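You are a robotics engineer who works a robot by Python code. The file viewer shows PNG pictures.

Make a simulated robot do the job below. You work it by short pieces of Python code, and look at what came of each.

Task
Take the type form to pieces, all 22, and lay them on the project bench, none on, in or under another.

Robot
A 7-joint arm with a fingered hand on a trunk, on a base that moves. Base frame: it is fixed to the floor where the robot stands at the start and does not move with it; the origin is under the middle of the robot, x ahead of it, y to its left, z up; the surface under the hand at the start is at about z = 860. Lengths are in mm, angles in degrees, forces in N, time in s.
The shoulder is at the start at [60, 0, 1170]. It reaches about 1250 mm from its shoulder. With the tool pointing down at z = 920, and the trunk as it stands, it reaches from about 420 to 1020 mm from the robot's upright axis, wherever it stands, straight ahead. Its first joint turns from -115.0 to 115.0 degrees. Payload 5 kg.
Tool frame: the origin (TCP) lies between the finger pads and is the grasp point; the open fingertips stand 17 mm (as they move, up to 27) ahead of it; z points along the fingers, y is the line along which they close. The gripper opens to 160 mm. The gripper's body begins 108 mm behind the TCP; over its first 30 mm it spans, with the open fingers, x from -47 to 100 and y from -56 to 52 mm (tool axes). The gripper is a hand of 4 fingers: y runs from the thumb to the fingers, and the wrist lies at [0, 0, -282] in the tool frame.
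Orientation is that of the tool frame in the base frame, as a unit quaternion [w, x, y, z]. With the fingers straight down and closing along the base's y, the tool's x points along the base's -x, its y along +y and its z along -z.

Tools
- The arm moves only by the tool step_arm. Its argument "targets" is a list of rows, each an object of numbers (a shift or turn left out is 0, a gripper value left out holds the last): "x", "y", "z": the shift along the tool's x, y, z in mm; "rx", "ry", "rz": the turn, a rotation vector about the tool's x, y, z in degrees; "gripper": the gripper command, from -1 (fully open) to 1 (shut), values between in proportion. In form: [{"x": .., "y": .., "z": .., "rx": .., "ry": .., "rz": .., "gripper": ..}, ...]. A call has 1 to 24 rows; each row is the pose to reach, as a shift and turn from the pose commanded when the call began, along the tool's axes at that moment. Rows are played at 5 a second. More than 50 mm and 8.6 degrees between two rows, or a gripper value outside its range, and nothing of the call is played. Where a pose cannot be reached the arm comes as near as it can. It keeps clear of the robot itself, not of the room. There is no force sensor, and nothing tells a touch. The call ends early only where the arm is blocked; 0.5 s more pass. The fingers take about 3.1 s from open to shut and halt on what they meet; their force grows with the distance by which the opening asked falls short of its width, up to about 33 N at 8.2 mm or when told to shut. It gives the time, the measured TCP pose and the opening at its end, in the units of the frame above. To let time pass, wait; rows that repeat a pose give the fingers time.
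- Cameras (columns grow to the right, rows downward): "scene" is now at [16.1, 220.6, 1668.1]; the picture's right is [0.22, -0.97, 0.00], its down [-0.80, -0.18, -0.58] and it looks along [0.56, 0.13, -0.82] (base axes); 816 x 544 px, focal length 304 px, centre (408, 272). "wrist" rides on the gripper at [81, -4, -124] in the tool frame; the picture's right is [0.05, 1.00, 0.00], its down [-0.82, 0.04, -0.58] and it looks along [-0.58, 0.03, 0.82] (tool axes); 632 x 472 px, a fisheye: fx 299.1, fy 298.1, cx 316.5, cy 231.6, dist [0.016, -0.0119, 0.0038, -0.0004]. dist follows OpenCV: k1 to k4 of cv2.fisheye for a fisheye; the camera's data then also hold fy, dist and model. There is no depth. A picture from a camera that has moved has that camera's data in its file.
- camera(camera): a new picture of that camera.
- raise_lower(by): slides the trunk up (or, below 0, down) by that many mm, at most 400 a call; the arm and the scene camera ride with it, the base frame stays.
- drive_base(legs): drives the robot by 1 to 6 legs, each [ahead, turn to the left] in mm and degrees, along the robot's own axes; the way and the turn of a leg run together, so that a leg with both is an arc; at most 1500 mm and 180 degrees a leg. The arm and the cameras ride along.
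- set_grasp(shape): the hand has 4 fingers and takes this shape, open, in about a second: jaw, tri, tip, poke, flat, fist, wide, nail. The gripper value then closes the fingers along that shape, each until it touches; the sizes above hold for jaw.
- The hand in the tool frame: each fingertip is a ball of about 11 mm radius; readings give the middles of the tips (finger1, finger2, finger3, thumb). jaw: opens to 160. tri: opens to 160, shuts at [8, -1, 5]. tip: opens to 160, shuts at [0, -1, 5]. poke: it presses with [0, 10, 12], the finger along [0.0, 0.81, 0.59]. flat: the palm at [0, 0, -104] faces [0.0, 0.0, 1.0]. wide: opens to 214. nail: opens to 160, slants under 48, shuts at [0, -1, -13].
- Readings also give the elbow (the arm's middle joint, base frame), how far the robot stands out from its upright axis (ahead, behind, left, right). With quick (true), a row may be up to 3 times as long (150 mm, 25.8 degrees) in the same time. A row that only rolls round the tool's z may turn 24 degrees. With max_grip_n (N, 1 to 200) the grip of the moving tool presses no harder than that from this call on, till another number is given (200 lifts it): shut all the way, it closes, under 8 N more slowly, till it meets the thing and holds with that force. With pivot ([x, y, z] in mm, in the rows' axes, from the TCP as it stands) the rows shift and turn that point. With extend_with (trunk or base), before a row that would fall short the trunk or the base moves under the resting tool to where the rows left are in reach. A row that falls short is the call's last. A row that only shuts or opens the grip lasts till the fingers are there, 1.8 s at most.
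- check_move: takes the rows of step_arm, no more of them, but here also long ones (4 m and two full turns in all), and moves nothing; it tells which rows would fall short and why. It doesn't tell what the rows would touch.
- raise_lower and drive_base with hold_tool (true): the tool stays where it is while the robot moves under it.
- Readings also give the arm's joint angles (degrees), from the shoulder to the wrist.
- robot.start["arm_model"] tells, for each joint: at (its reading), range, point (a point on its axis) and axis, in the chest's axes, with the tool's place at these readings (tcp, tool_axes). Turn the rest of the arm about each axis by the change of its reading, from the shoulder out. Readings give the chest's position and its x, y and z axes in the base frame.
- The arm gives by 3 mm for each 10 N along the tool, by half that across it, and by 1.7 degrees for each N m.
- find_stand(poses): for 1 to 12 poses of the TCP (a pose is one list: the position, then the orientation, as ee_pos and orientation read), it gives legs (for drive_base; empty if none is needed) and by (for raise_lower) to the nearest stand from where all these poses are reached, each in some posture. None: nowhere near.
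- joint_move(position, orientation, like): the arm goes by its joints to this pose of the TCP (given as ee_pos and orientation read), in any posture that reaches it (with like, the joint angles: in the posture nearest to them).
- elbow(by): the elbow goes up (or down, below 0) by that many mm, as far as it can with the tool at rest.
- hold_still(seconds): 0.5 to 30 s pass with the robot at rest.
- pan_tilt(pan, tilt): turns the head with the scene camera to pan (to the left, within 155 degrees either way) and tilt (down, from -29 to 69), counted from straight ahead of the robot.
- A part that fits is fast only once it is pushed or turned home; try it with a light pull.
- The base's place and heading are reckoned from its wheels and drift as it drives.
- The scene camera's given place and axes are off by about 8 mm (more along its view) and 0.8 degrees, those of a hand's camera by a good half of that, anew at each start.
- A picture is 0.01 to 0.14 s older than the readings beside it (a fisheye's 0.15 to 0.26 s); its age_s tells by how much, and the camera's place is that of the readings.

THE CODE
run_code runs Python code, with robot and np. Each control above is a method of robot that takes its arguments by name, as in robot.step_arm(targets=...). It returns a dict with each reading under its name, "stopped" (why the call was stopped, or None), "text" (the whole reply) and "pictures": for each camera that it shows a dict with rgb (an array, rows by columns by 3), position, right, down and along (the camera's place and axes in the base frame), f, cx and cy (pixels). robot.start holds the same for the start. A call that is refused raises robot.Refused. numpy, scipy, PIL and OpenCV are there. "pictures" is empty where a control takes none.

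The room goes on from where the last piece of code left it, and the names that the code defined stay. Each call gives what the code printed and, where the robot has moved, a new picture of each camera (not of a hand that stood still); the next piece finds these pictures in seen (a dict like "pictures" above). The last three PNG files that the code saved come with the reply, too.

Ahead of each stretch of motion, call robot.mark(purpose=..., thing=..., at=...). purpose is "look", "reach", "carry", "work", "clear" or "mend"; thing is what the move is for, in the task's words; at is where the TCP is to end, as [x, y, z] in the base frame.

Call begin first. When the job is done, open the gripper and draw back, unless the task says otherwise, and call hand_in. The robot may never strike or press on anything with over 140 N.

Request:
begin()

```text
The code runs in /workdir/runs/start0.
t: 0.0
ee_pos: [413.3, 487.4, 1108.5]
orientation: [0.0, 0.0, 1.0, 0.0]
opening: 159.9
shape: jaw
fingertips: [[29.8, 90.1, 6.7], [0.5, 90.1, 7.6], [-30.1, 89.2, 7.5], [-0.1, -91.8, 3.4]]
joint angles: [-35.8, 20.7, 22.3, 107.4, -9.6, 53.7, -27.5]
elbow: [224.0, 143.0, 1622.8]
trunk travel left (down, up): [-525.0, 465.0]
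robot x, y, heading: [-0.6, 0.7, -0.3]
stands out: [475.0, 310.0, 589.0, 350.0]
chest position: [-0.1, 0.3, 1175.4]
chest axes: [[1.0, 0.0, 0.0001], [0.0, 1.0, 0.0], [-0.0001, 0.0, 1.0]]
head pan, tilt: [12.8, 54.9]
at 0 s; pictures: scene, wrist
```

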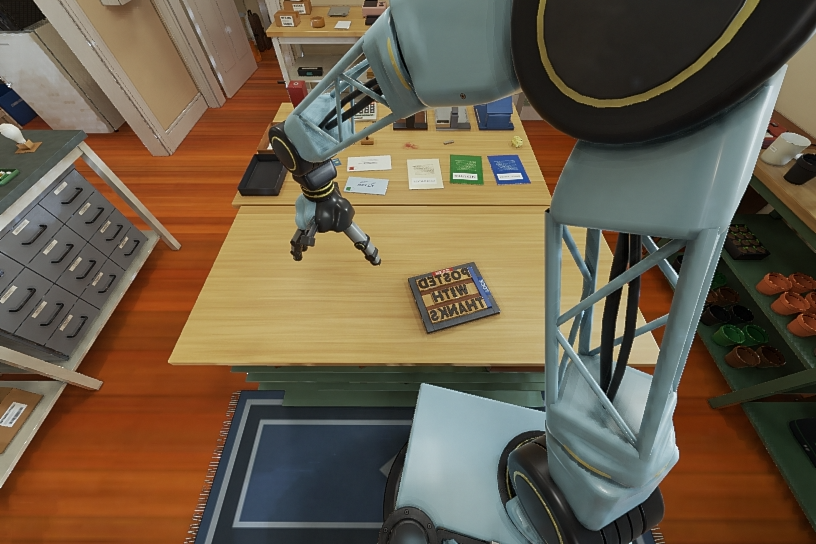

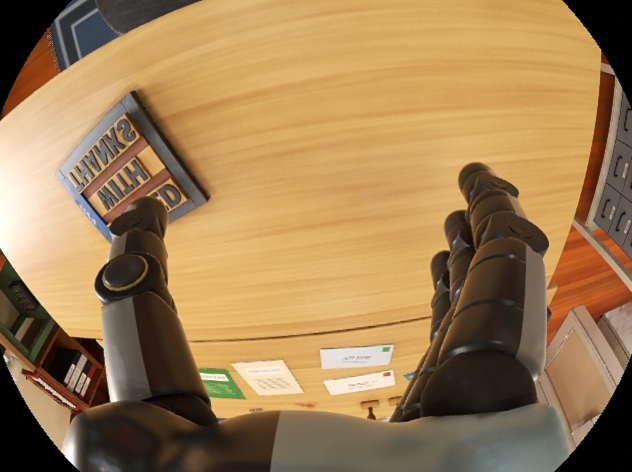

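```python
import numpy as np, cv2
from PIL import Image
s=robot.start
for k,v in s.items():
    if k not in('pictures',): print(k, v)
for c,p in s['pictures'].items():
    print(c,{k:v for k,v in p.items() if k!='rgb'})
sc=s['pictures']['scene']['rgb']
Image.fromarray(sc[245:350,390:520]).resize((1300,1050),Image.BICUBIC).save('a.png')
w=s['pictures']['wrist']['rgb']
Image.fromarray(w[70:260,40:230]).resize((1140,1140),Image.BICUBIC).save('b.png')
```

```text
stopped None
text t: 0.0
ee_pos: [413.3, 487.4, 1108.5]
orientation: [0.0, 0.0, 1.0, 0.0]
opening: 159.9
shape: jaw
fingertips: [[29.8, 90.1, 6.7], [0.5, 90.1, 7.6], [-30.1, 89.2, 7.5], [-0.1, -91.8, 3.4]]
joint angles: [-35.8, 20.7, 22.3, 107.4, -9.6, 53.7, -27.5]
elbow: [224.0, 143.0, 1622.8]
trunk travel left (down, up): [-525.0, 465.0]
robot x, y, heading: [-0.6, 0.7, -0.3]
stands out: [475.0, 310.0, 589.0, 350.0]
chest position: [-0.1, 0.3, 1175.4]
chest axes: [[1.0, 0.0, 0.0001], [0.0, 1.0, 0.0], [-0.0001, 0.0, 1.0]]
head pan, tilt: [12.8, 54.9]
t 0.0
ee_pos [413.3, 487.4, 1108.5]
orientation [0.0, 0.0, 1.0, 0.0]
opening 159.9
shape jaw
fingertips [[29.8, 90.1, 6.7], [0.5, 90.1, 7.6], [-30.1, 89.2, 7.5], [-0.1, -91.8, 3.4]]
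joint angles [-35.8, 20.7, 22.3, 107.4, -9.6, 53.7, -27.5]
elbow [224.0, 143.0, 1622.8]
trunk travel left (down, up) [-525.0, 465.0]
robot x, y, heading [-0.6, 0.7, -0.3]
stands out [475.0, 310.0, 589.0, 350.0]
chest position [-0.1, 0.3, 1175.4]
chest axes [[1.0, 0.0, 0.0001], [0.0, 1.0, 0.0], [-0.0001, 0.0, 1.0]]
head pan, tilt [12.8, 54.9]
arm_model {'at': [-35.85, 20.69, 22.29, 107.44, -9.57, 53.68, -27.47], 'range': [[-112.0, 112.0], [-18.0, 155.0], [-147.0, 147.0], [2.0, 147.0], [-164.0, 164.0], [-115.0, 115.0], [-172.0, 172.0]], 'point': [[60.1, 0.0, -105.9], [60.1, 0.0, -5.9], [103.0, 31.0, 134.2], [223.9, 138.5, 447.0], [296.7, 263.0, 393.9], [413.1, 487.0, 208.3], [413.0, 487.0, 138.3]], 'axis': [[-0.0001, 0.0, -1.0], [-0.5856, 0.8106, 0.0001], [0.2865, 0.2069, 0.9355], [-0.8295, 0.5422, 0.1341], [0.3715, 0.7149, -0.5923], [-0.8873, 0.4612, 0.0002], [-0.0001, 0.0001, -1.0]], 'slides': [False, False, False, False, False, False, False], 'tcp': [413.0, 487.0, -73.4], 'tool_axes': [[-1.0, -0.0001, 0.0001], [-0.0001, 1.0, 0.0001], [-0.0001, 0.0001, -1.0]]}
scene {'position': array([  16.1,  220.6, 1668.1]), 'right': array([ 0.2222, -0.975 ,  0.    ]), 'down': array([-0.7976, -0.1818, -0.5752]), 'along': array([ 0.5608,  0.1278, -0.818 ]), 'f': 304.3, 'cx': 408.0, 'cy': 272.0, 'age_s': 0.017}
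wrist {'position': array([ 330.8,  481.5, 1234. ]), 'right': array([-0.0516,  0.9987,  0.    ]), 'down': array([0.8151, 0.0422, 0.5779]), 'along': array([ 0.5771,  0.0298, -0.8162]), 'f': 299.1, 'cx': 316.5, 'cy': 231.6, 'fy': 298.1, 'dist': array([ 0.016 , -0.0119,  0.0038, -0.0004]), 'model': 'fisheye', 'age_s': 0.206}
at 0 s; pictures: a.png, b.png
```

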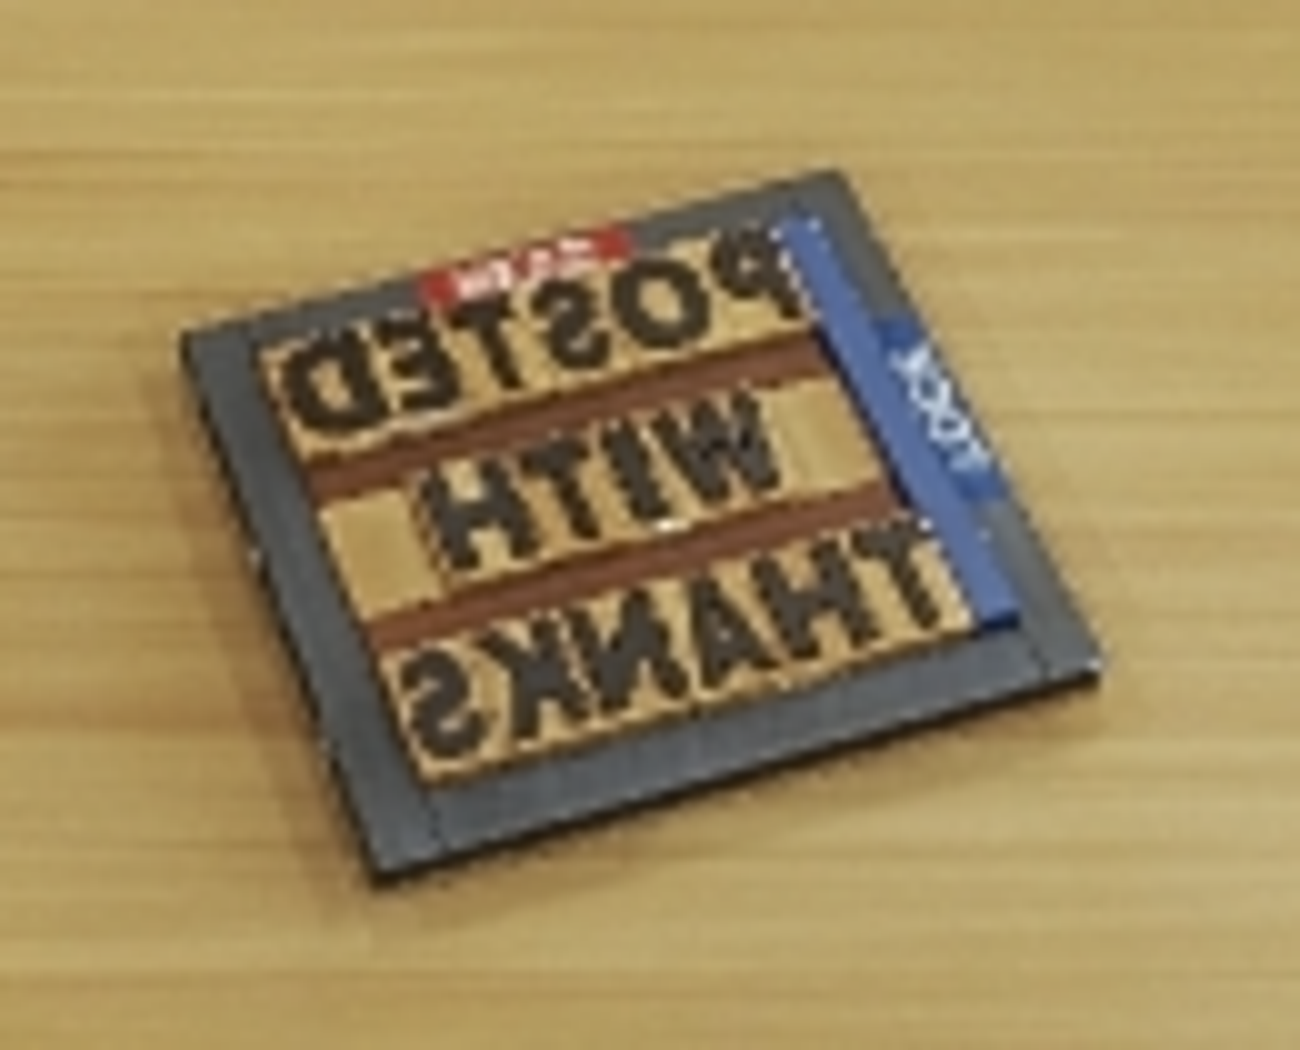

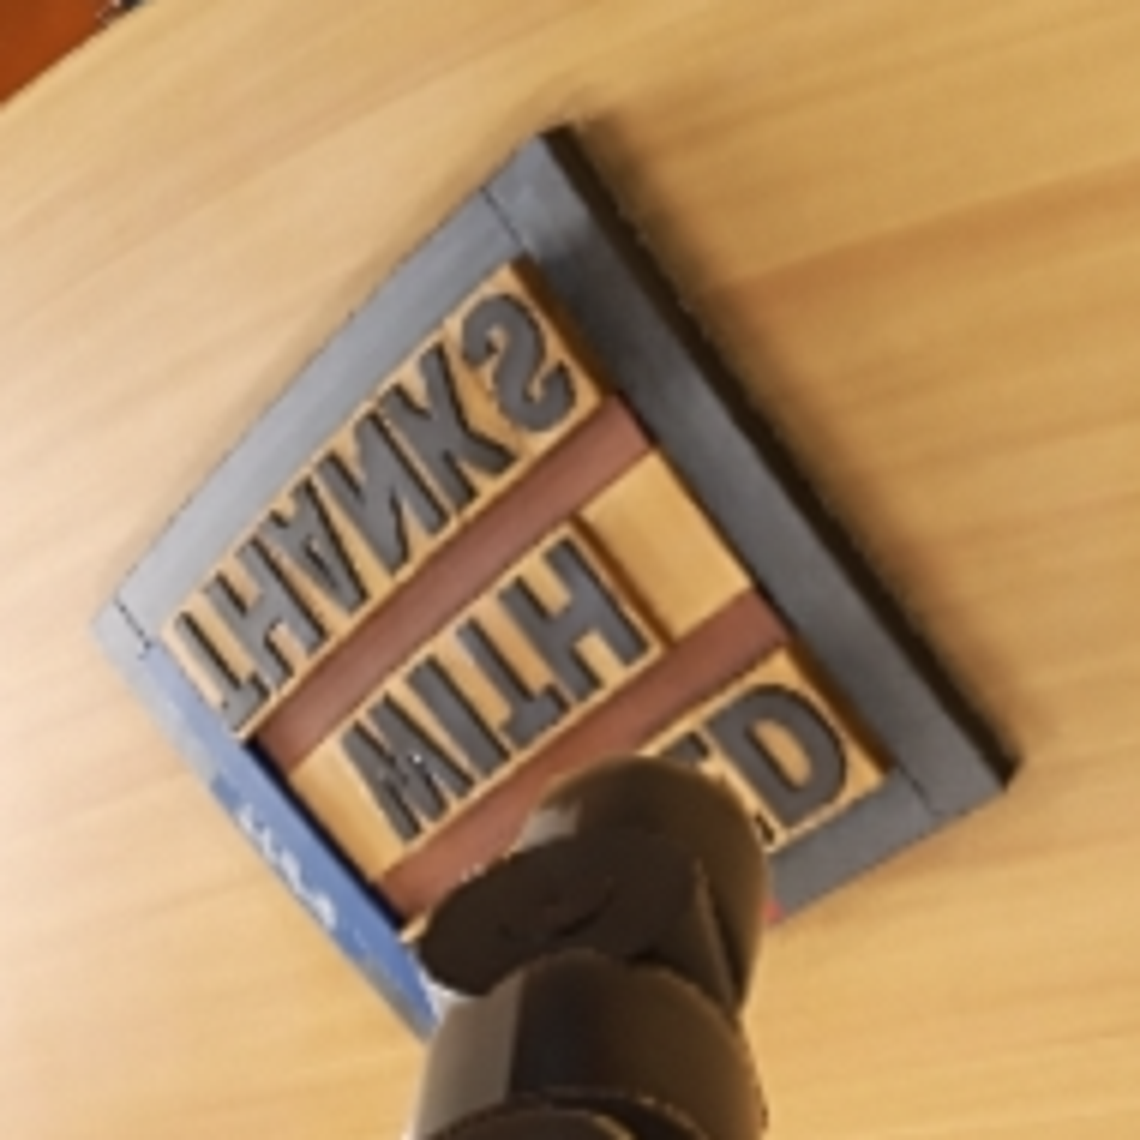

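```python
from scipy.spatial.transform import Rotation as Rot
def ray(p,u,v):
    u=np.asarray(u,float);v=np.asarray(v,float)
    if p.get('model')=='fisheye':
        K=np.array([[p['f'],0,p['cx']],[0,p['fy'],p['cy']],[0,0,1]])
        x=(u-p['cx'])/p['f'];y=(v-p['cy'])/p['fy']
        td=np.hypot(x,y);th=td.copy();k=p['dist']
        for _ in range(10):
            th=td/(1+k[0]*th**2+k[1]*th**4+k[2]*th**6+k[3]*th**8)
        sc=np.sin(th)/np.maximum(td,1e-9)
        d=(x*sc)[...,None]*p['right']+(y*sc)[...,None]*p['down']+np.cos(th)[...,None]*p['along']
    else:
        d=((u-p['cx'])/p['f'])[...,None]*p['right']+((v-p['cy'])/p['f'])[...,None]*p['down']+p['along']
    return d/np.linalg.norm(d,axis=-1,keepdims=True)
def hit(p,u,v,z):
    d=ray(p,u,v);t=(z-p['position'][2])/d[...,2]
    return p['position']+d*np.asarray(t)[...,None]
def proj(p,P):
    P=np.asarray(P,float)-p['position']
    x=P@p['right'];y=P@p['down'];z=P@p['along']
    if p.get('model')=='fisheye':
        r=np.hypot(x,y);th=np.arctan2(r,z);k=p['dist']
        td=th*(1+k[0]*th**2+k[1]*th**4+k[2]*th**6+k[3]*th**8)
        return np.stack([p['cx']+p['f']*td*x/np.maximum(r,1e-9),p['cy']+p['fy']*td*y/np.maximum(r,1e-9)],-1)
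    return np.stack([p['cx']+p['f']*x/z,p['cy']+p['f']*y/z],-1)
def tri(obs):
    A=np.zeros((3,3));b=np.zeros(3)
    for p,u,v in obs:
        d=ray(p,u,v);M=np.eye(3)-np.outer(d,d);A+=M;b+=M@p['position']
    X=np.linalg.solve(A,b)
    return X,[np.round(proj(p,X)-[u,v],1) for p,u,v in obs]
S0=s['pictures']['scene'];W0=s['pictures']['wrist']
def sp(x,y): return 390+x/10-.5,245+y/10-.5
def wp(x,y): return 40+x/6-.5,70+y/6-.5
cs={'farleft':(183,333),'farright':(838,168),'nearright':(1103,668),'nearleft':(372,872)}
for k,v in cs.items(): print(k,hit(S0,*sp(*v),875).round(1))
print(tri([(S0,*sp(372,872)),(W0,*wp(540,135))]))
print(tri([(S0,*sp(183,333)),(W0,*wp(1005,787))]))
print(tri([(S0,*sp(1103,668)),(W0,*wp(92,628))]))
for uv in [(168,363),(660,365),(240,207),(550,206),(233,204),(281,103),(515,103)]: print(uv,hit(S0,*uv,860).round())
Image.fromarray(sc[80:400,150:680]).resize((1590,960),Image.BICUBIC).save('a.png')
```

```text
farleft [538.  340.2 875. ]
farright [648.9 146.  875. ]
nearright [482.6  51.9 875. ]
nearleft [372.2 248.  875. ]
(array([370.45704109, 246.87293384, 884.03537759]), [array([ 0.5, -0.7]), array([ 0.7, -1.6])])
(array([532.83551152, 338.85325336, 883.6063674 ]), [array([ 0. , -0.1]), array([ 0.1, -0.3])])
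(array([481.85322341,  52.61595634, 881.3564011 ]), [array([ 0.3, -0.9]), array([ 0.3, -1.6])])
(168, 363) [136. 908. 860.]
(660, 365) [ 424. -377.  860.]
(240, 207) [ 723. 1040.  860.]
(550, 206) [ 992. -115.  860.]
(233, 204) [ 733. 1075.  860.]
(281, 103) [1493. 1251.  860.]
(515, 103) [1770.   36.  860.]
at 0 s; pictures: a.png
```

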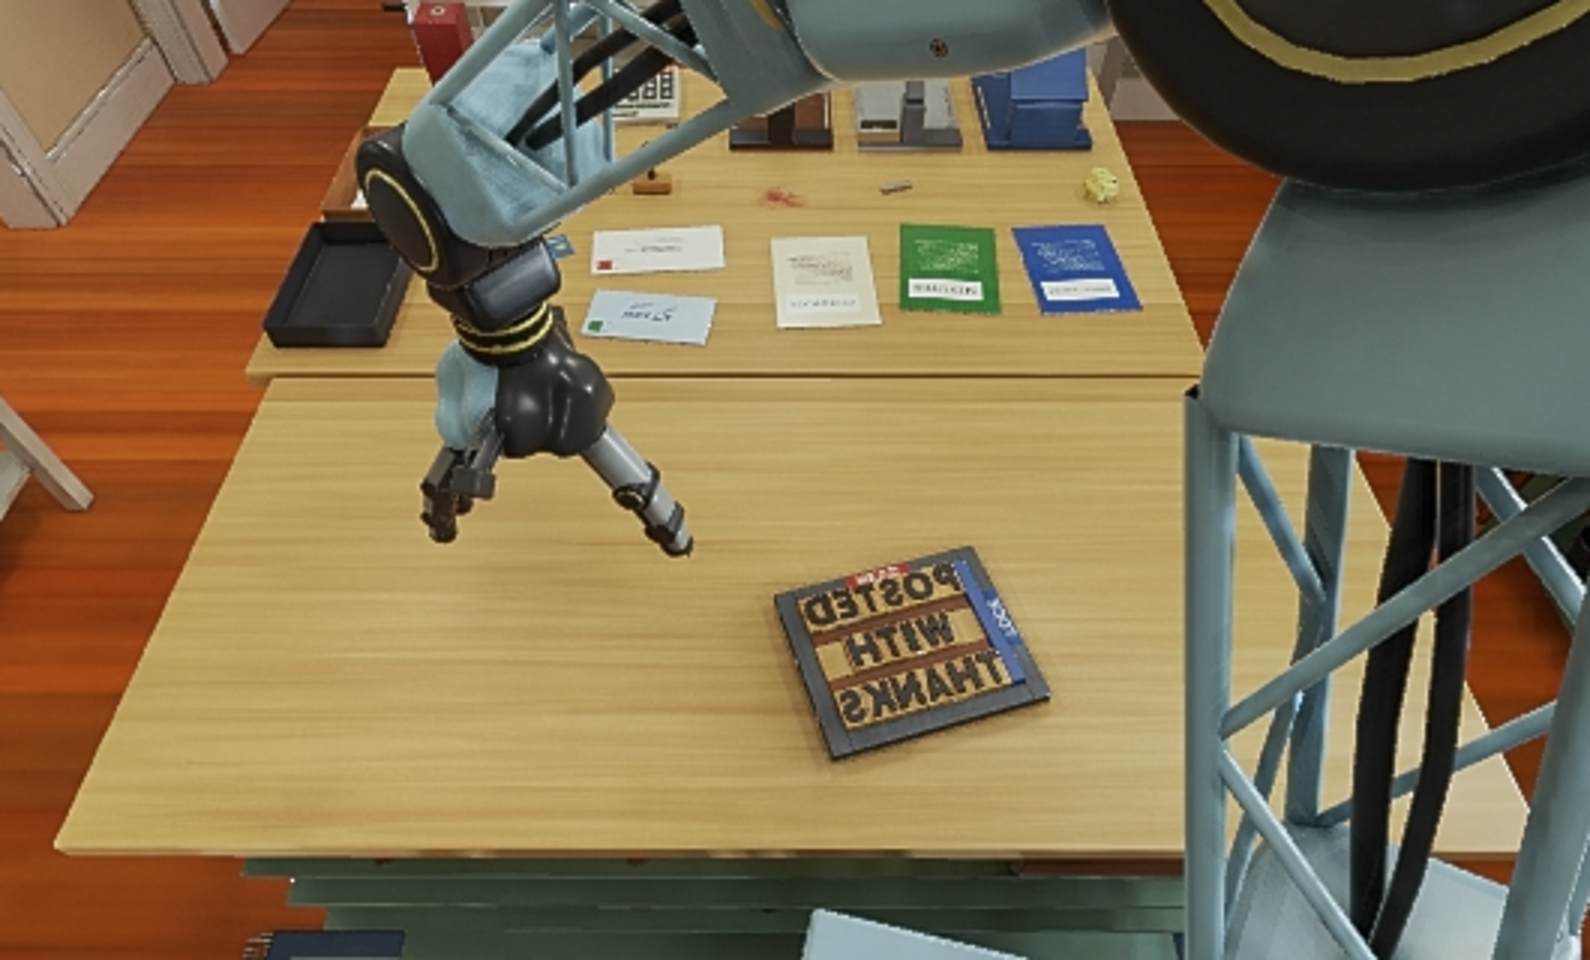

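```python
import pickle,time
def q2R(q): return Rot.from_quat([q[1],q[2],q[3],q[0]])
def R2q(R):
    q=R.as_quat();return [q[3],q[0],q[1],q[2]]
Rdown=q2R([0,0,1,0])
def Ryaw(a): return Rot.from_euler('z',a,degrees=True)*Rdown
class St: pass
st=St();st.p=np.array(s['ee_pos'],float);st.R=q2R(s['orientation']);st.g=-1.;st.last=s
LOG=[]
def gv(w): return float(np.clip(1-w/80.,-1,1))
def rows_for(poses):
    rows=[]
    for p,R,g in poses:
        d=st.R.inv().apply(np.asarray(p,float)-st.p);rv=(st.R.inv()*R).as_rotvec(degrees=True)
        rows.append(dict(x=float(d[0]),y=float(d[1]),z=float(d[2]),rx=float(rv[0]),ry=float(rv[1]),rz=float(rv[2]),gripper=float(g)))
    return rows
def show(r):
    print('t',r['t'],'pos',r['ee_pos'],'err',np.round(np.array(r['ee_pos'])-st.p,1),'rot err',np.round((q2R(r['orientation'])*st.R.inv()).as_rotvec(degrees=True),2),'open',r['opening'],'stop',r['stopped'])
def play(poses,**kw):
    r=None
    for i in range(0,len(poses),24):
        ch=poses[i:i+24]
        r=robot.step_arm(targets=rows_for(ch),**kw)
        st.p=np.array(ch[-1][0],float);st.R=ch[-1][1];st.g=ch[-1][2];st.last=r
        LOG.append(r)
        show(r)
        if r['stopped']:
            print(r['text']);raise RuntimeError('stopped')
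    return r
def line(p,R=None,g=None,step=45,rstep=8,n=None,frm=None,ease=False):
    p0,R0,g0=frm if frm is not None else (st.p,st.R,st.g)
    p=np.asarray(p,float);R=R0 if R is None else R;g=g0 if g is None else g
    rv=(R*R0.inv()).as_rotvec()
    if n is None: n=max(1,int(np.ceil(np.linalg.norm(p-p0)/step-1e-6)),int(np.ceil(np.degrees(np.linalg.norm(rv))/rstep-1e-6)))
    out=[]
    for i in range(1,n+1):
        t=i/n
        out.append((p0+(p-p0)*t,Rot.from_rotvec(rv*t)*R0,g0+(g-g0)*t))
    return out
print(hit(S0,*sp(895,420),890))
lock0=hit(S0,*sp(895,420),890)
tgt=np.array([lock0[0],lock0[1],1010])
robot.mark(purpose='reach',thing='lock bar of the type form',at=tgt.tolist())
r=robot.set_grasp(shape='nail');print(r['text'])
r=play(line(tgt,Ryaw(29.7),gv(40),step=35));print(r['text']);print(r['pictures'].keys())
```

```text
[544.9876161  120.87446851 890.        ]
t: 0.9
ee_pos: [412.2, 486.9, 1113.2]
orientation: [0.0, 0.0, 1.0, 0.0]
opening: 159.9
shape: nail
fingertips: [[30.3, 123.8, -13.6], [0.0, 90.1, 5.5], [-30.5, 123.6, -14.7], [0.0, -93.1, 4.1]]
joint angles: [-35.8, 20.4, 22.4, 107.2, -9.4, 54.2, -27.6]
elbow: [223.6, 138.2, 1625.1]
trunk travel left (down, up): [-525.0, 465.0]
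robot x, y, heading: [-0.6, 0.7, -0.3]
stands out: [475.0, 310.0, 626.0, 350.0]
chest position: [-0.1, 0.3, 1175.4]
chest axes: [[1.0, 0.0, 0.0001], [0.0, 1.0, 0.0], [-0.0001, 0.0, 1.0]]
head pan, tilt: [12.8, 54.9]
t 4.7 pos [543.3, 119.5, 1009.1] err [-1.7 -1.4 -0.9] rot err [-0.03  0.11  0.1 ] open 39.4 stop None
t: 4.7
ee_pos: [543.3, 119.5, 1009.1]
orientation: [-0.001, -0.257, 0.966, 0.0]
opening: 39.4
shape: nail
fingertips: [[30.0, 119.6, -10.3], [0.1, 30.8, -13.0], [-30.1, 125.4, -14.5], [-0.1, -32.7, -14.7]]
joint angles: [2.9, 18.6, 19.2, 126.3, -10.1, 36.5, -96.3]
elbow: [260.5, 5.6, 1629.3]
joints allow a turn about the tool's z of: [340.0, -130.0]
trunk travel left (down, up): [-525.0, 465.0]
robot x, y, heading: [-0.6, 0.7, -0.3]
stands out: [611.0, 310.0, 350.0, 350.0]
chest position: [-0.3, -0.0, 1175.4]
chest axes: [[1.0, 0.0, 0.0002], [0.0, 1.0, 0.0003], [-0.0002, -0.0003, 1.0]]
head pan, tilt: [12.8, 54.9]
dict_keys([])
at 5 s; pictures: scene, wrist
```

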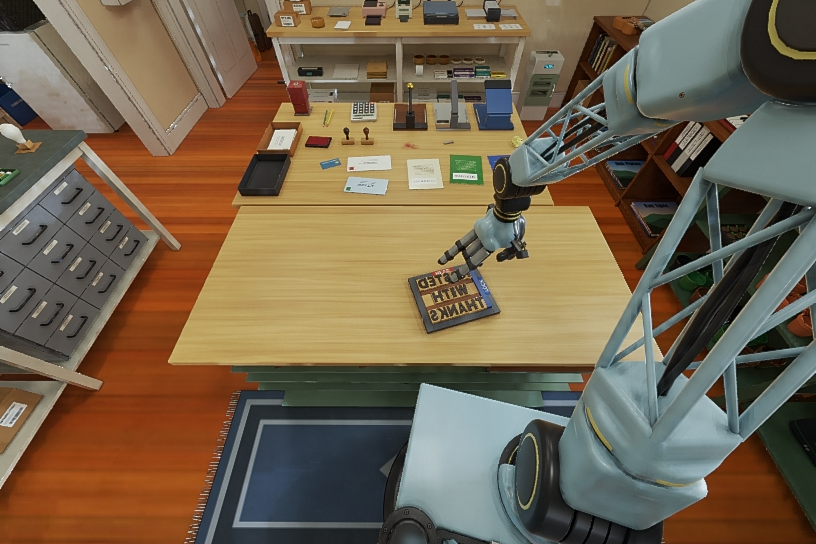

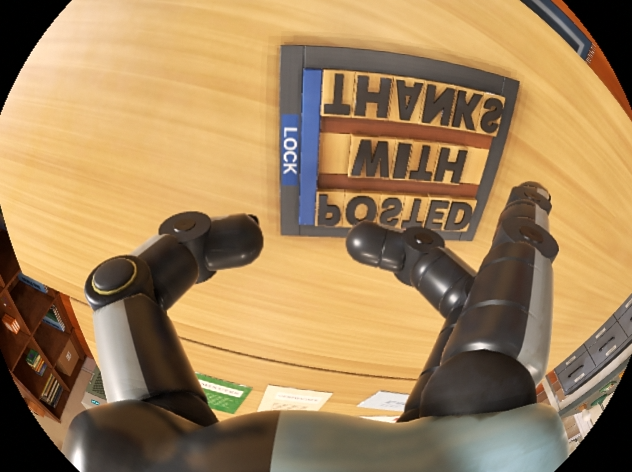

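```python
def cam(c='wrist'):
    r=robot.camera(camera=c);p=r['pictures'][c];p['ee']=np.array(r['ee_pos']);p['q']=r['orientation'];p['tips']=r.get('fingertips');return p
def crop(p,u0,v0,u1,v1,k,name):
    Image.fromarray(p['rgb'][v0:v1,u0:u1]).resize((int((u1-u0)*k),int((v1-v0)*k)),Image.BICUBIC).save(name)
W1=cam();S1=seen['scene']
print({k:v for k,v in W1.items() if k!='rgb'})
crop(W1,265,30,535,255,5,'a.png')
crop(W1,150,180,480,300,4,'b.png')
crop(S1,400,190,560,340,7,'c.png')
```

```text
Traceback (most recent call last):
  File "code4", line 6, in <module>
    W1=cam();S1=seen['scene']
  File "code4", line 3, in cam
    r=robot.camera(camera=c);p=r['pictures'][c];p['ee']=np.array(r['ee_pos']);p['q']=r['orientation'];p['tips']=r.get('fingertips');return p
                                                                 ~^^^^^^^^^^
KeyError: 'ee_pos'
at 5 s; pictures: none, as the robot has not moved
```

```python
def cam(c='wrist'):
    r=robot.camera(camera=c);p=r['pictures'][c];l=st.last;p['ee']=np.array(l['ee_pos']);p['q']=l['orientation'];p['tips']=l.get('fingertips');p['cmd']=(st.p.copy(),st.R);return p
def crop(p,u0,v0,u1,v1,k,name):
    Image.fromarray(p['rgb'][v0:v1,u0:u1]).resize((int((u1-u0)*k),int((v1-v0)*k)),Image.BICUBIC).save(name)
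W1=cam();S1=cam('scene')
print({k:v for k,v in W1.items() if k!='rgb'})
crop(W1,265,30,535,255,5,'a.png')
crop(W1,150,180,480,300,4,'b.png')
crop(S1,400,190,560,340,7,'c.png')
```

```text
{'position': array([ 474.7,   74.9, 1133.9]), 'right': array([-0.5407,  0.8413,  0.0011]), 'down': array([0.6866, 0.4405, 0.5784]), 'along': array([ 0.4861,  0.3134, -0.8157]), 'f': 299.1, 'cx': 316.5, 'cy': 231.6, 'fy': 298.1, 'dist': array([ 0.016 , -0.0119,  0.0038, -0.0004]), 'model': 'fisheye', 'age_s': 0.217, 'ee': array([ 543.3,  119.5, 1009.1]), 'q': [-0.001, -0.257, 0.966, 0.0], 'tips': [[30.0, 119.6, -10.3], [0.1, 30.8, -13.0], [-30.1, 125.4, -14.5], [-0.1, -32.7, -14.7]], 'cmd': (array([ 544.9876161 ,  120.87446851, 1010.        ]), Rotation.from_matrix(array([[-0.86863151, -0.49545867,  0.        ],
                            [-0.49545867,  0.86863151,  0.        ],
                            [-0.        ,  0.        , -1.        ]])))}
at 5 s; pictures: a.png, b.png, c.png
```

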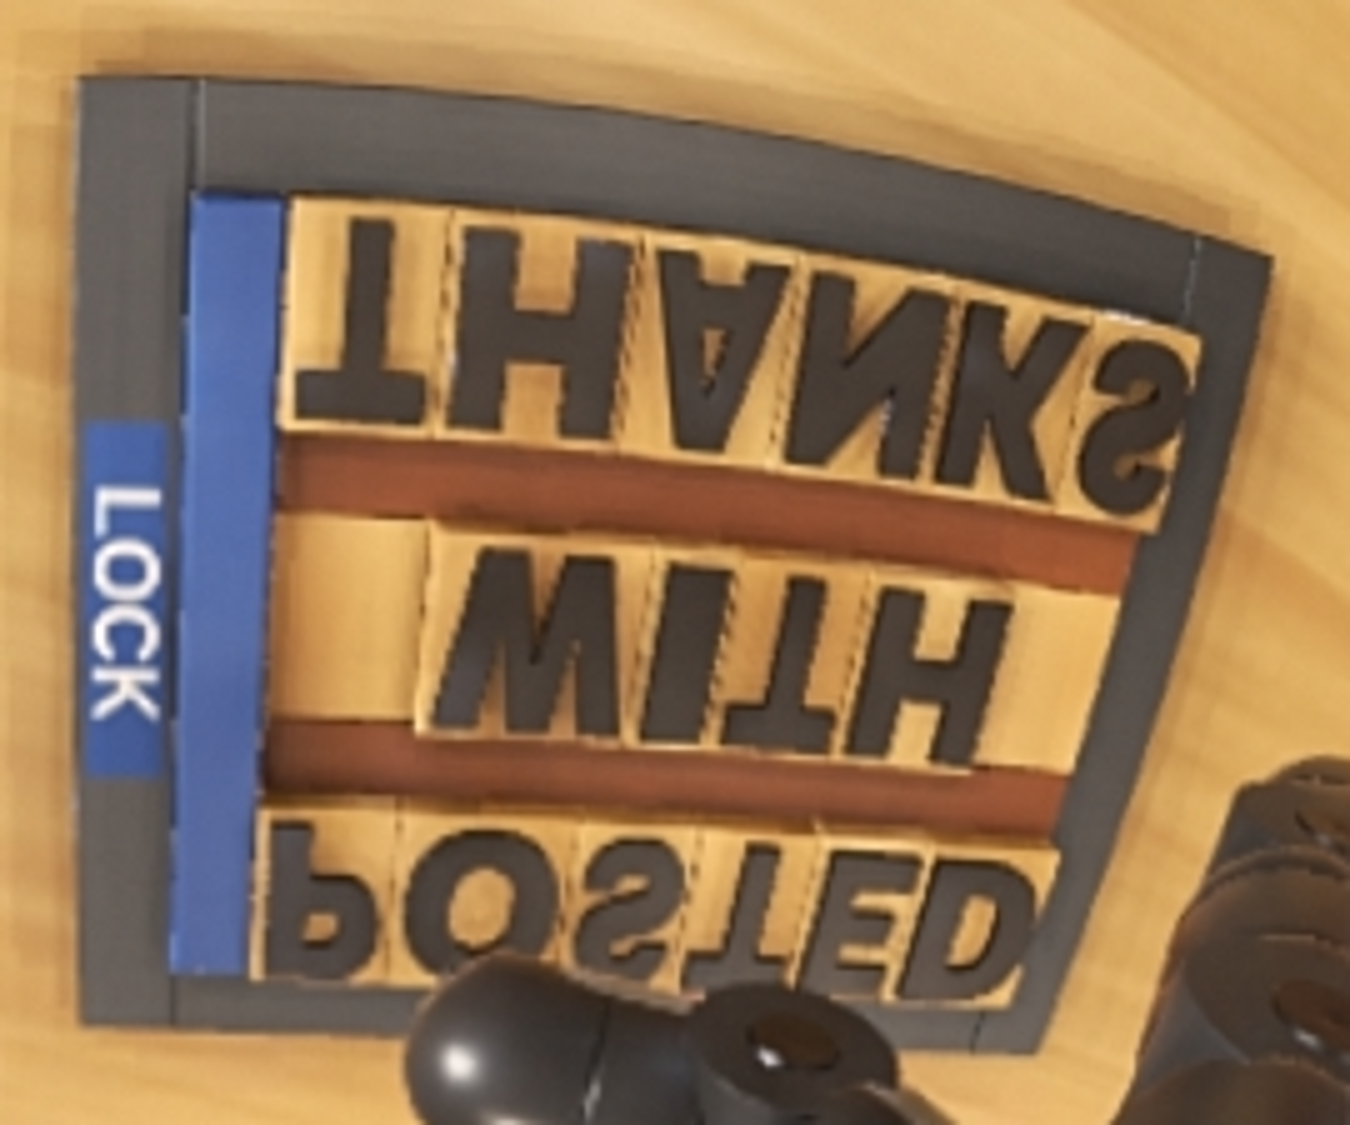

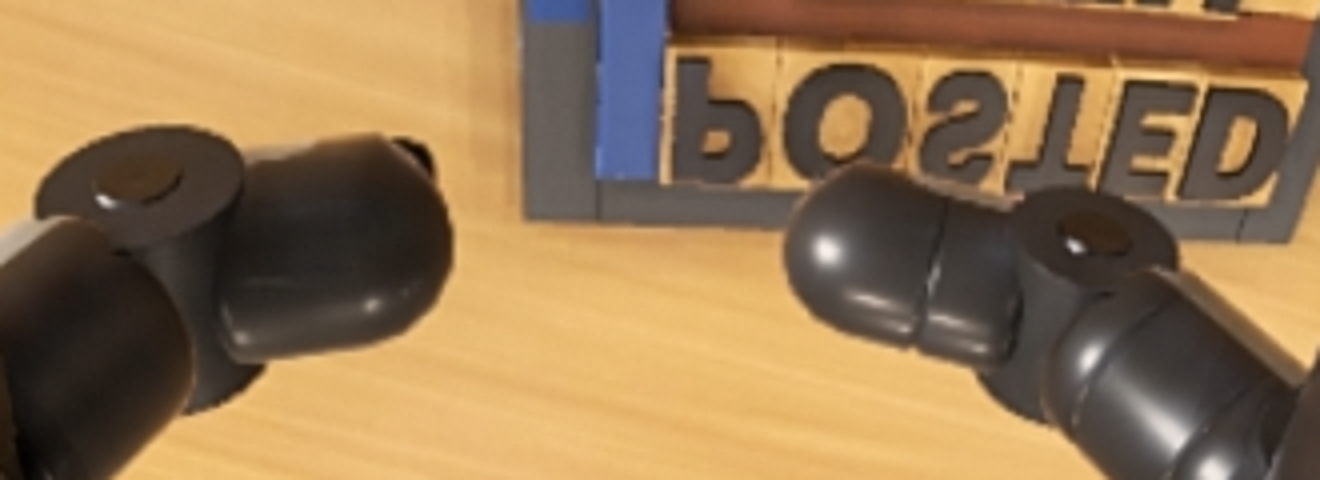

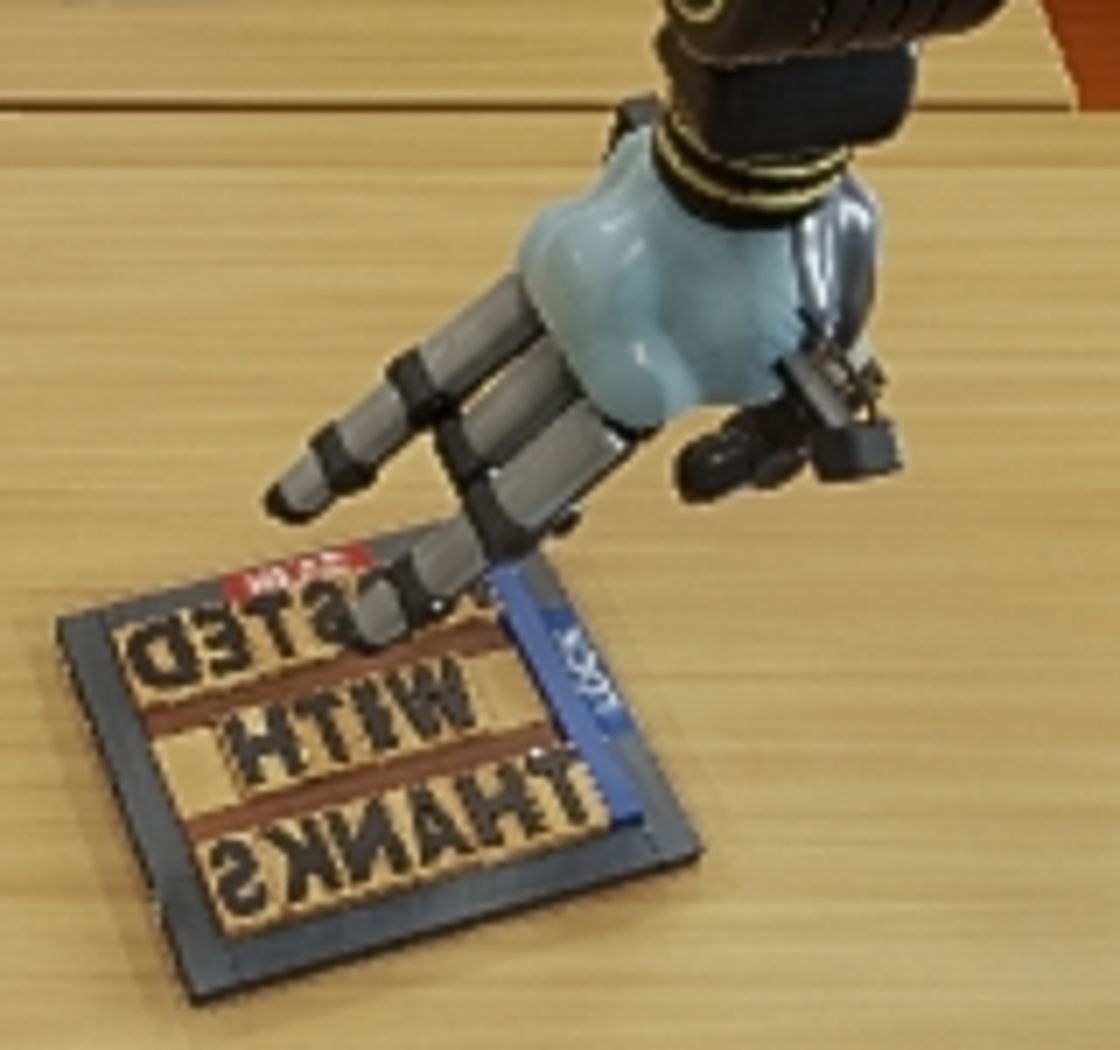

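```python
def w1(x,y): return 265+x/5-.5,30+y/5-.5
pts={'ch_nl':((1272,257),(540,135)),'ch_fl':((1033,1054),(1005,787)),'ch_nr':((78,76),(92,628)),
'S1':((1200,337),(510,265)),'S2':((1160,535),(607,395)),'D1':((1057,853),(780,655)),'D2':((1010,1008),(882,778)),
'T1':((292,198),(163,625)),'q1':((1120,597),(655,448)),'q2':((1072,775),(752,585)),'j_nl':((1198,235),(485,190)),'j_fl':((972,1053),(935,818)),'j_nr':((200,79),(117,600))}
for k,(a,b) in pts.items():
    X,e=tri([(W1,*w1(*a)),(W0,*wp(*b))]);print(k,X.round(1),e)
ang=29.7
def axes(ang):
    a=np.radians(ang);return np.array([np.cos(a),np.sin(a),0]),np.array([-np.sin(a),np.cos(a),0])
def rect(p,c,ang,z,hw,hh,k,name=None,grid=10):
    # picture: right = -Y(local), up = +X(local)
    X,Y=axes(ang)
    us=(np.arange(int(2*hw*k))+.5)/k-hw;vs=(np.arange(int(2*hh*k))+.5)/k-hh
    U,V=np.meshgrid(us,vs)
    P=np.array([c[0],c[1],z])+(-V)[...,None]*X+(-U)[...,None]*Y
    uv=proj(p,P).astype(np.float32)
    im=cv2.remap(p['rgb'],uv[...,0],uv[...,1],cv2.INTER_CUBIC)
    if grid:
        for g in range(-int(hw//grid)*grid,int(hw)+1,grid):
            x=int((hw-g)*k);cv2.line(im,(x,0),(x,12),(255,255,255),1)
            if g%(2*grid)==0: cv2.putText(im,str(g),(x-12,26),0,.45,(0,0,255),1)
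        for g in range(-int(hh//grid)*grid,int(hh)+1,grid):
            y=int((hh-g)*k);cv2.line(im,(0,y),(12,y),(255,255,255),1)
            if g%(2*grid)==0: cv2.putText(im,str(g),(14,y+4),0,.45,(0,0,255),1)
    if name: Image.fromarray(im).save(name)
    return im
rect(W1,(508,196),29.7,885,130,115,5,'a.png');
rect(W0,(508,196),29.7,885,130,115,5,'b.png');
```

```text
ch_nl [375.2 240.4 875.4] [array([ 0.7, -1.6]), array([0.6, 1.1])]
ch_fl [539.3 335.3 875.2] [array([ 0.3, -0.8]), array([0.1, 0.6])]
ch_nr [486.7  48.9 879.6] [array([ 0.4, -1.6]), array([0.4, 0.7])]
S1 [402.  233.1 884.5] [array([ 0.5, -1.2]), array([0.4, 0.8])]
S2 [435.  254.  884.8] [array([ 0.7, -1.8]), array([0.5, 1.2])]
D1 [498.6 287.7 885.8] [array([ 0.2, -0.5]), array([0.1, 0.4])]
D2 [531.2 308.6 886.2] [array([ 0.3, -0.9]), array([0.1, 0.7])]
T1 [485.3  88.6 886.3] [array([ 0.7, -2.4]), array([0.5, 1.1])]
q1 [449.7 260.7 879. ] [array([ 0.5, -1.2]), array([0.3, 0.9])]
q2 [483.9 280.7 880.2] [array([ 0.4, -1. ]), array([0.2, 0.8])]
j_nl [385.4 223.8 876.7] [array([ 0.6, -1.4]), array([0.5, 0.9])]
j_fl [546.7 317.1 878.8] [array([ 0.4, -1.1]), array([0.2, 0.9])]
j_nr [477.6  66.1 881.3] [array([ 0.2, -1. ]), array([0.2, 0.4])]
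at 5 s; pictures: a.png, b.png
```

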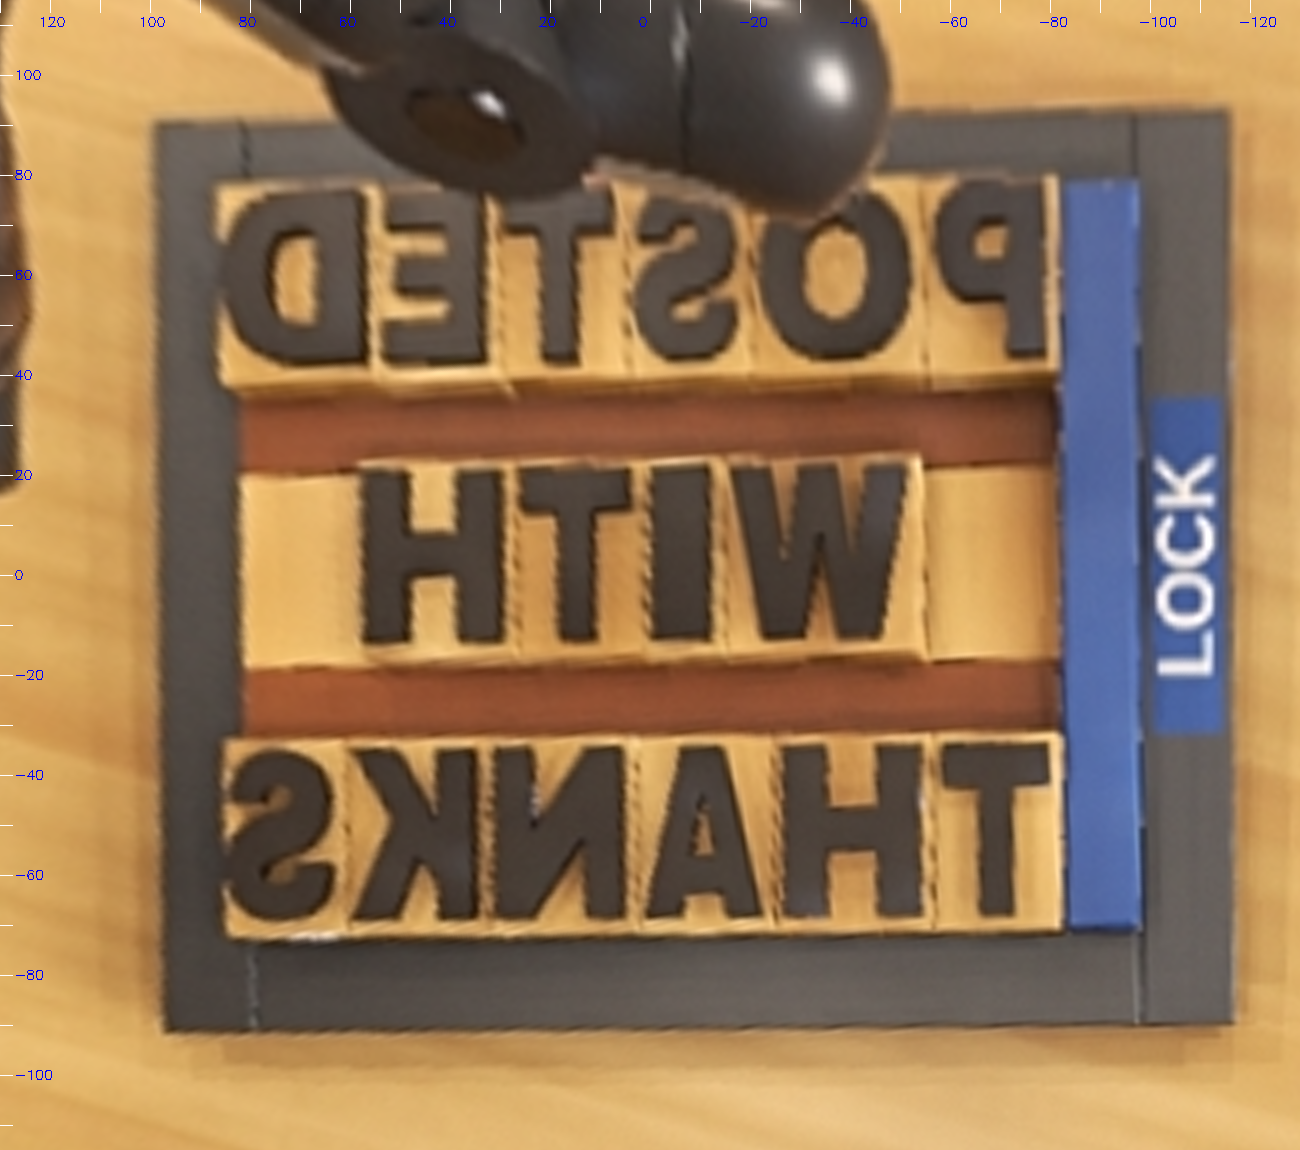

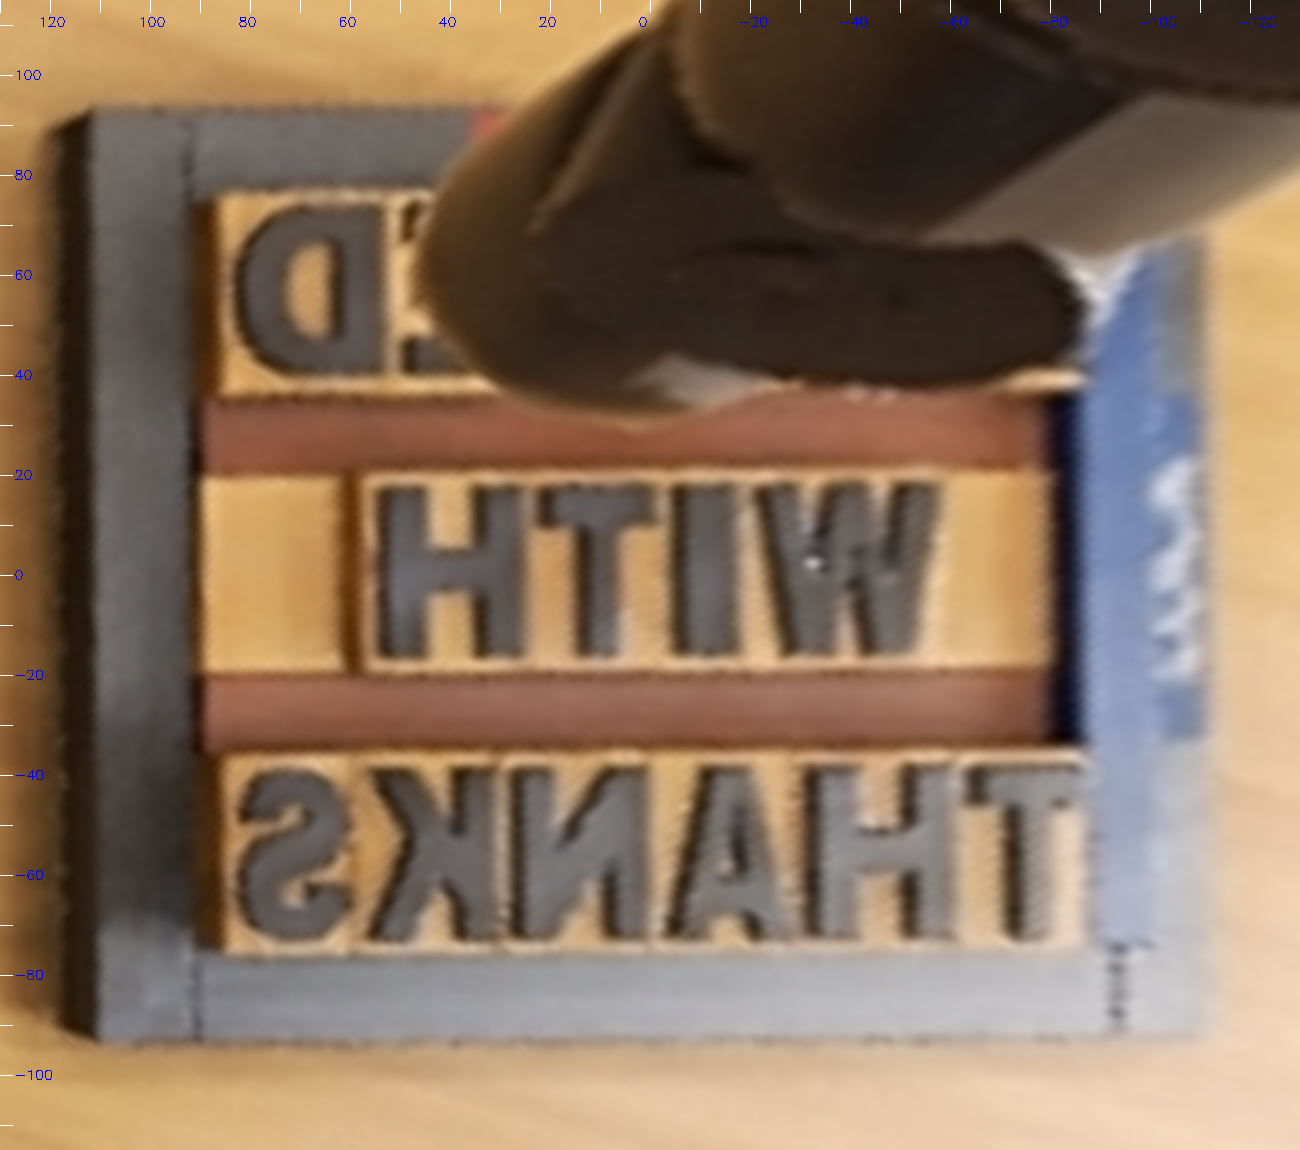

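```python
def toolP(p,t): return p['ee']+q2R(p['q']).apply(t)
def draw_tips(p,u0,v0,u1,v1,k,name,r=11):
    im=np.array(Image.fromarray(p['rgb'][v0:v1,u0:u1]).resize((int((u1-u0)*k),int((v1-v0)*k)),Image.BICUBIC))
    im=(255*(im/255.)**0.6).astype(np.uint8)
    for t in p['tips']:
        C=toolP(p,t);d=C-p['position'];D=np.linalg.norm(d);d/=D
        e1=np.cross(d,[0,0,1.]);e1/=np.linalg.norm(e1);e2=np.cross(d,e1)
        rr=r/np.sqrt(1-(r/D)**2)
        for a in np.linspace(0,2*np.pi,40):
            uv=proj(p,C+rr*(np.cos(a)*e1+np.sin(a)*e2))
            cv2.circle(im,(int((uv[0]+.5-u0)*k),int((uv[1]+.5-v0)*k)),1,(0,255,0),-1)
    Image.fromarray(im).save(name)
draw_tips(W1,150,190,470,300,4.5,'a.png')
draw_tips(W1,200,195,290,285,10,'b.png')
W0['ee']=np.array(s['ee_pos']);W0['q']=s['orientation'];W0['tips']=s['fingertips']
draw_tips(W0,80,140,560,330,3,'c.png')
R=q2R(W1['q']);print(R.inv().apply(W1['position']-W1['ee']),R.inv().apply(W1['right']),R.inv().apply(W1['down']),R.inv().apply(W1['along']))
R=q2R(W0['q']);print(R.inv().apply(W0['position']-W0['ee']),R.inv().apply(W0['right']),R.inv().apply(W0['down']),R.inv().apply(W0['along']))
```

```text
[  81.93461168   -4.55093664 -124.64416707] [ 5.11613203e-02  9.98762070e-01 -4.87307122e-04] [-0.81360233  0.04137785 -0.579953  ] [-0.57914662  0.02999588  0.81459726]
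[  82.5   -5.9 -125.5] [0.0516 0.9987 0.    ] [-0.8151  0.0422 -0.5779] [-0.5771  0.0298  0.8162]
at 5 s; pictures: a.png, b.png, c.png
```

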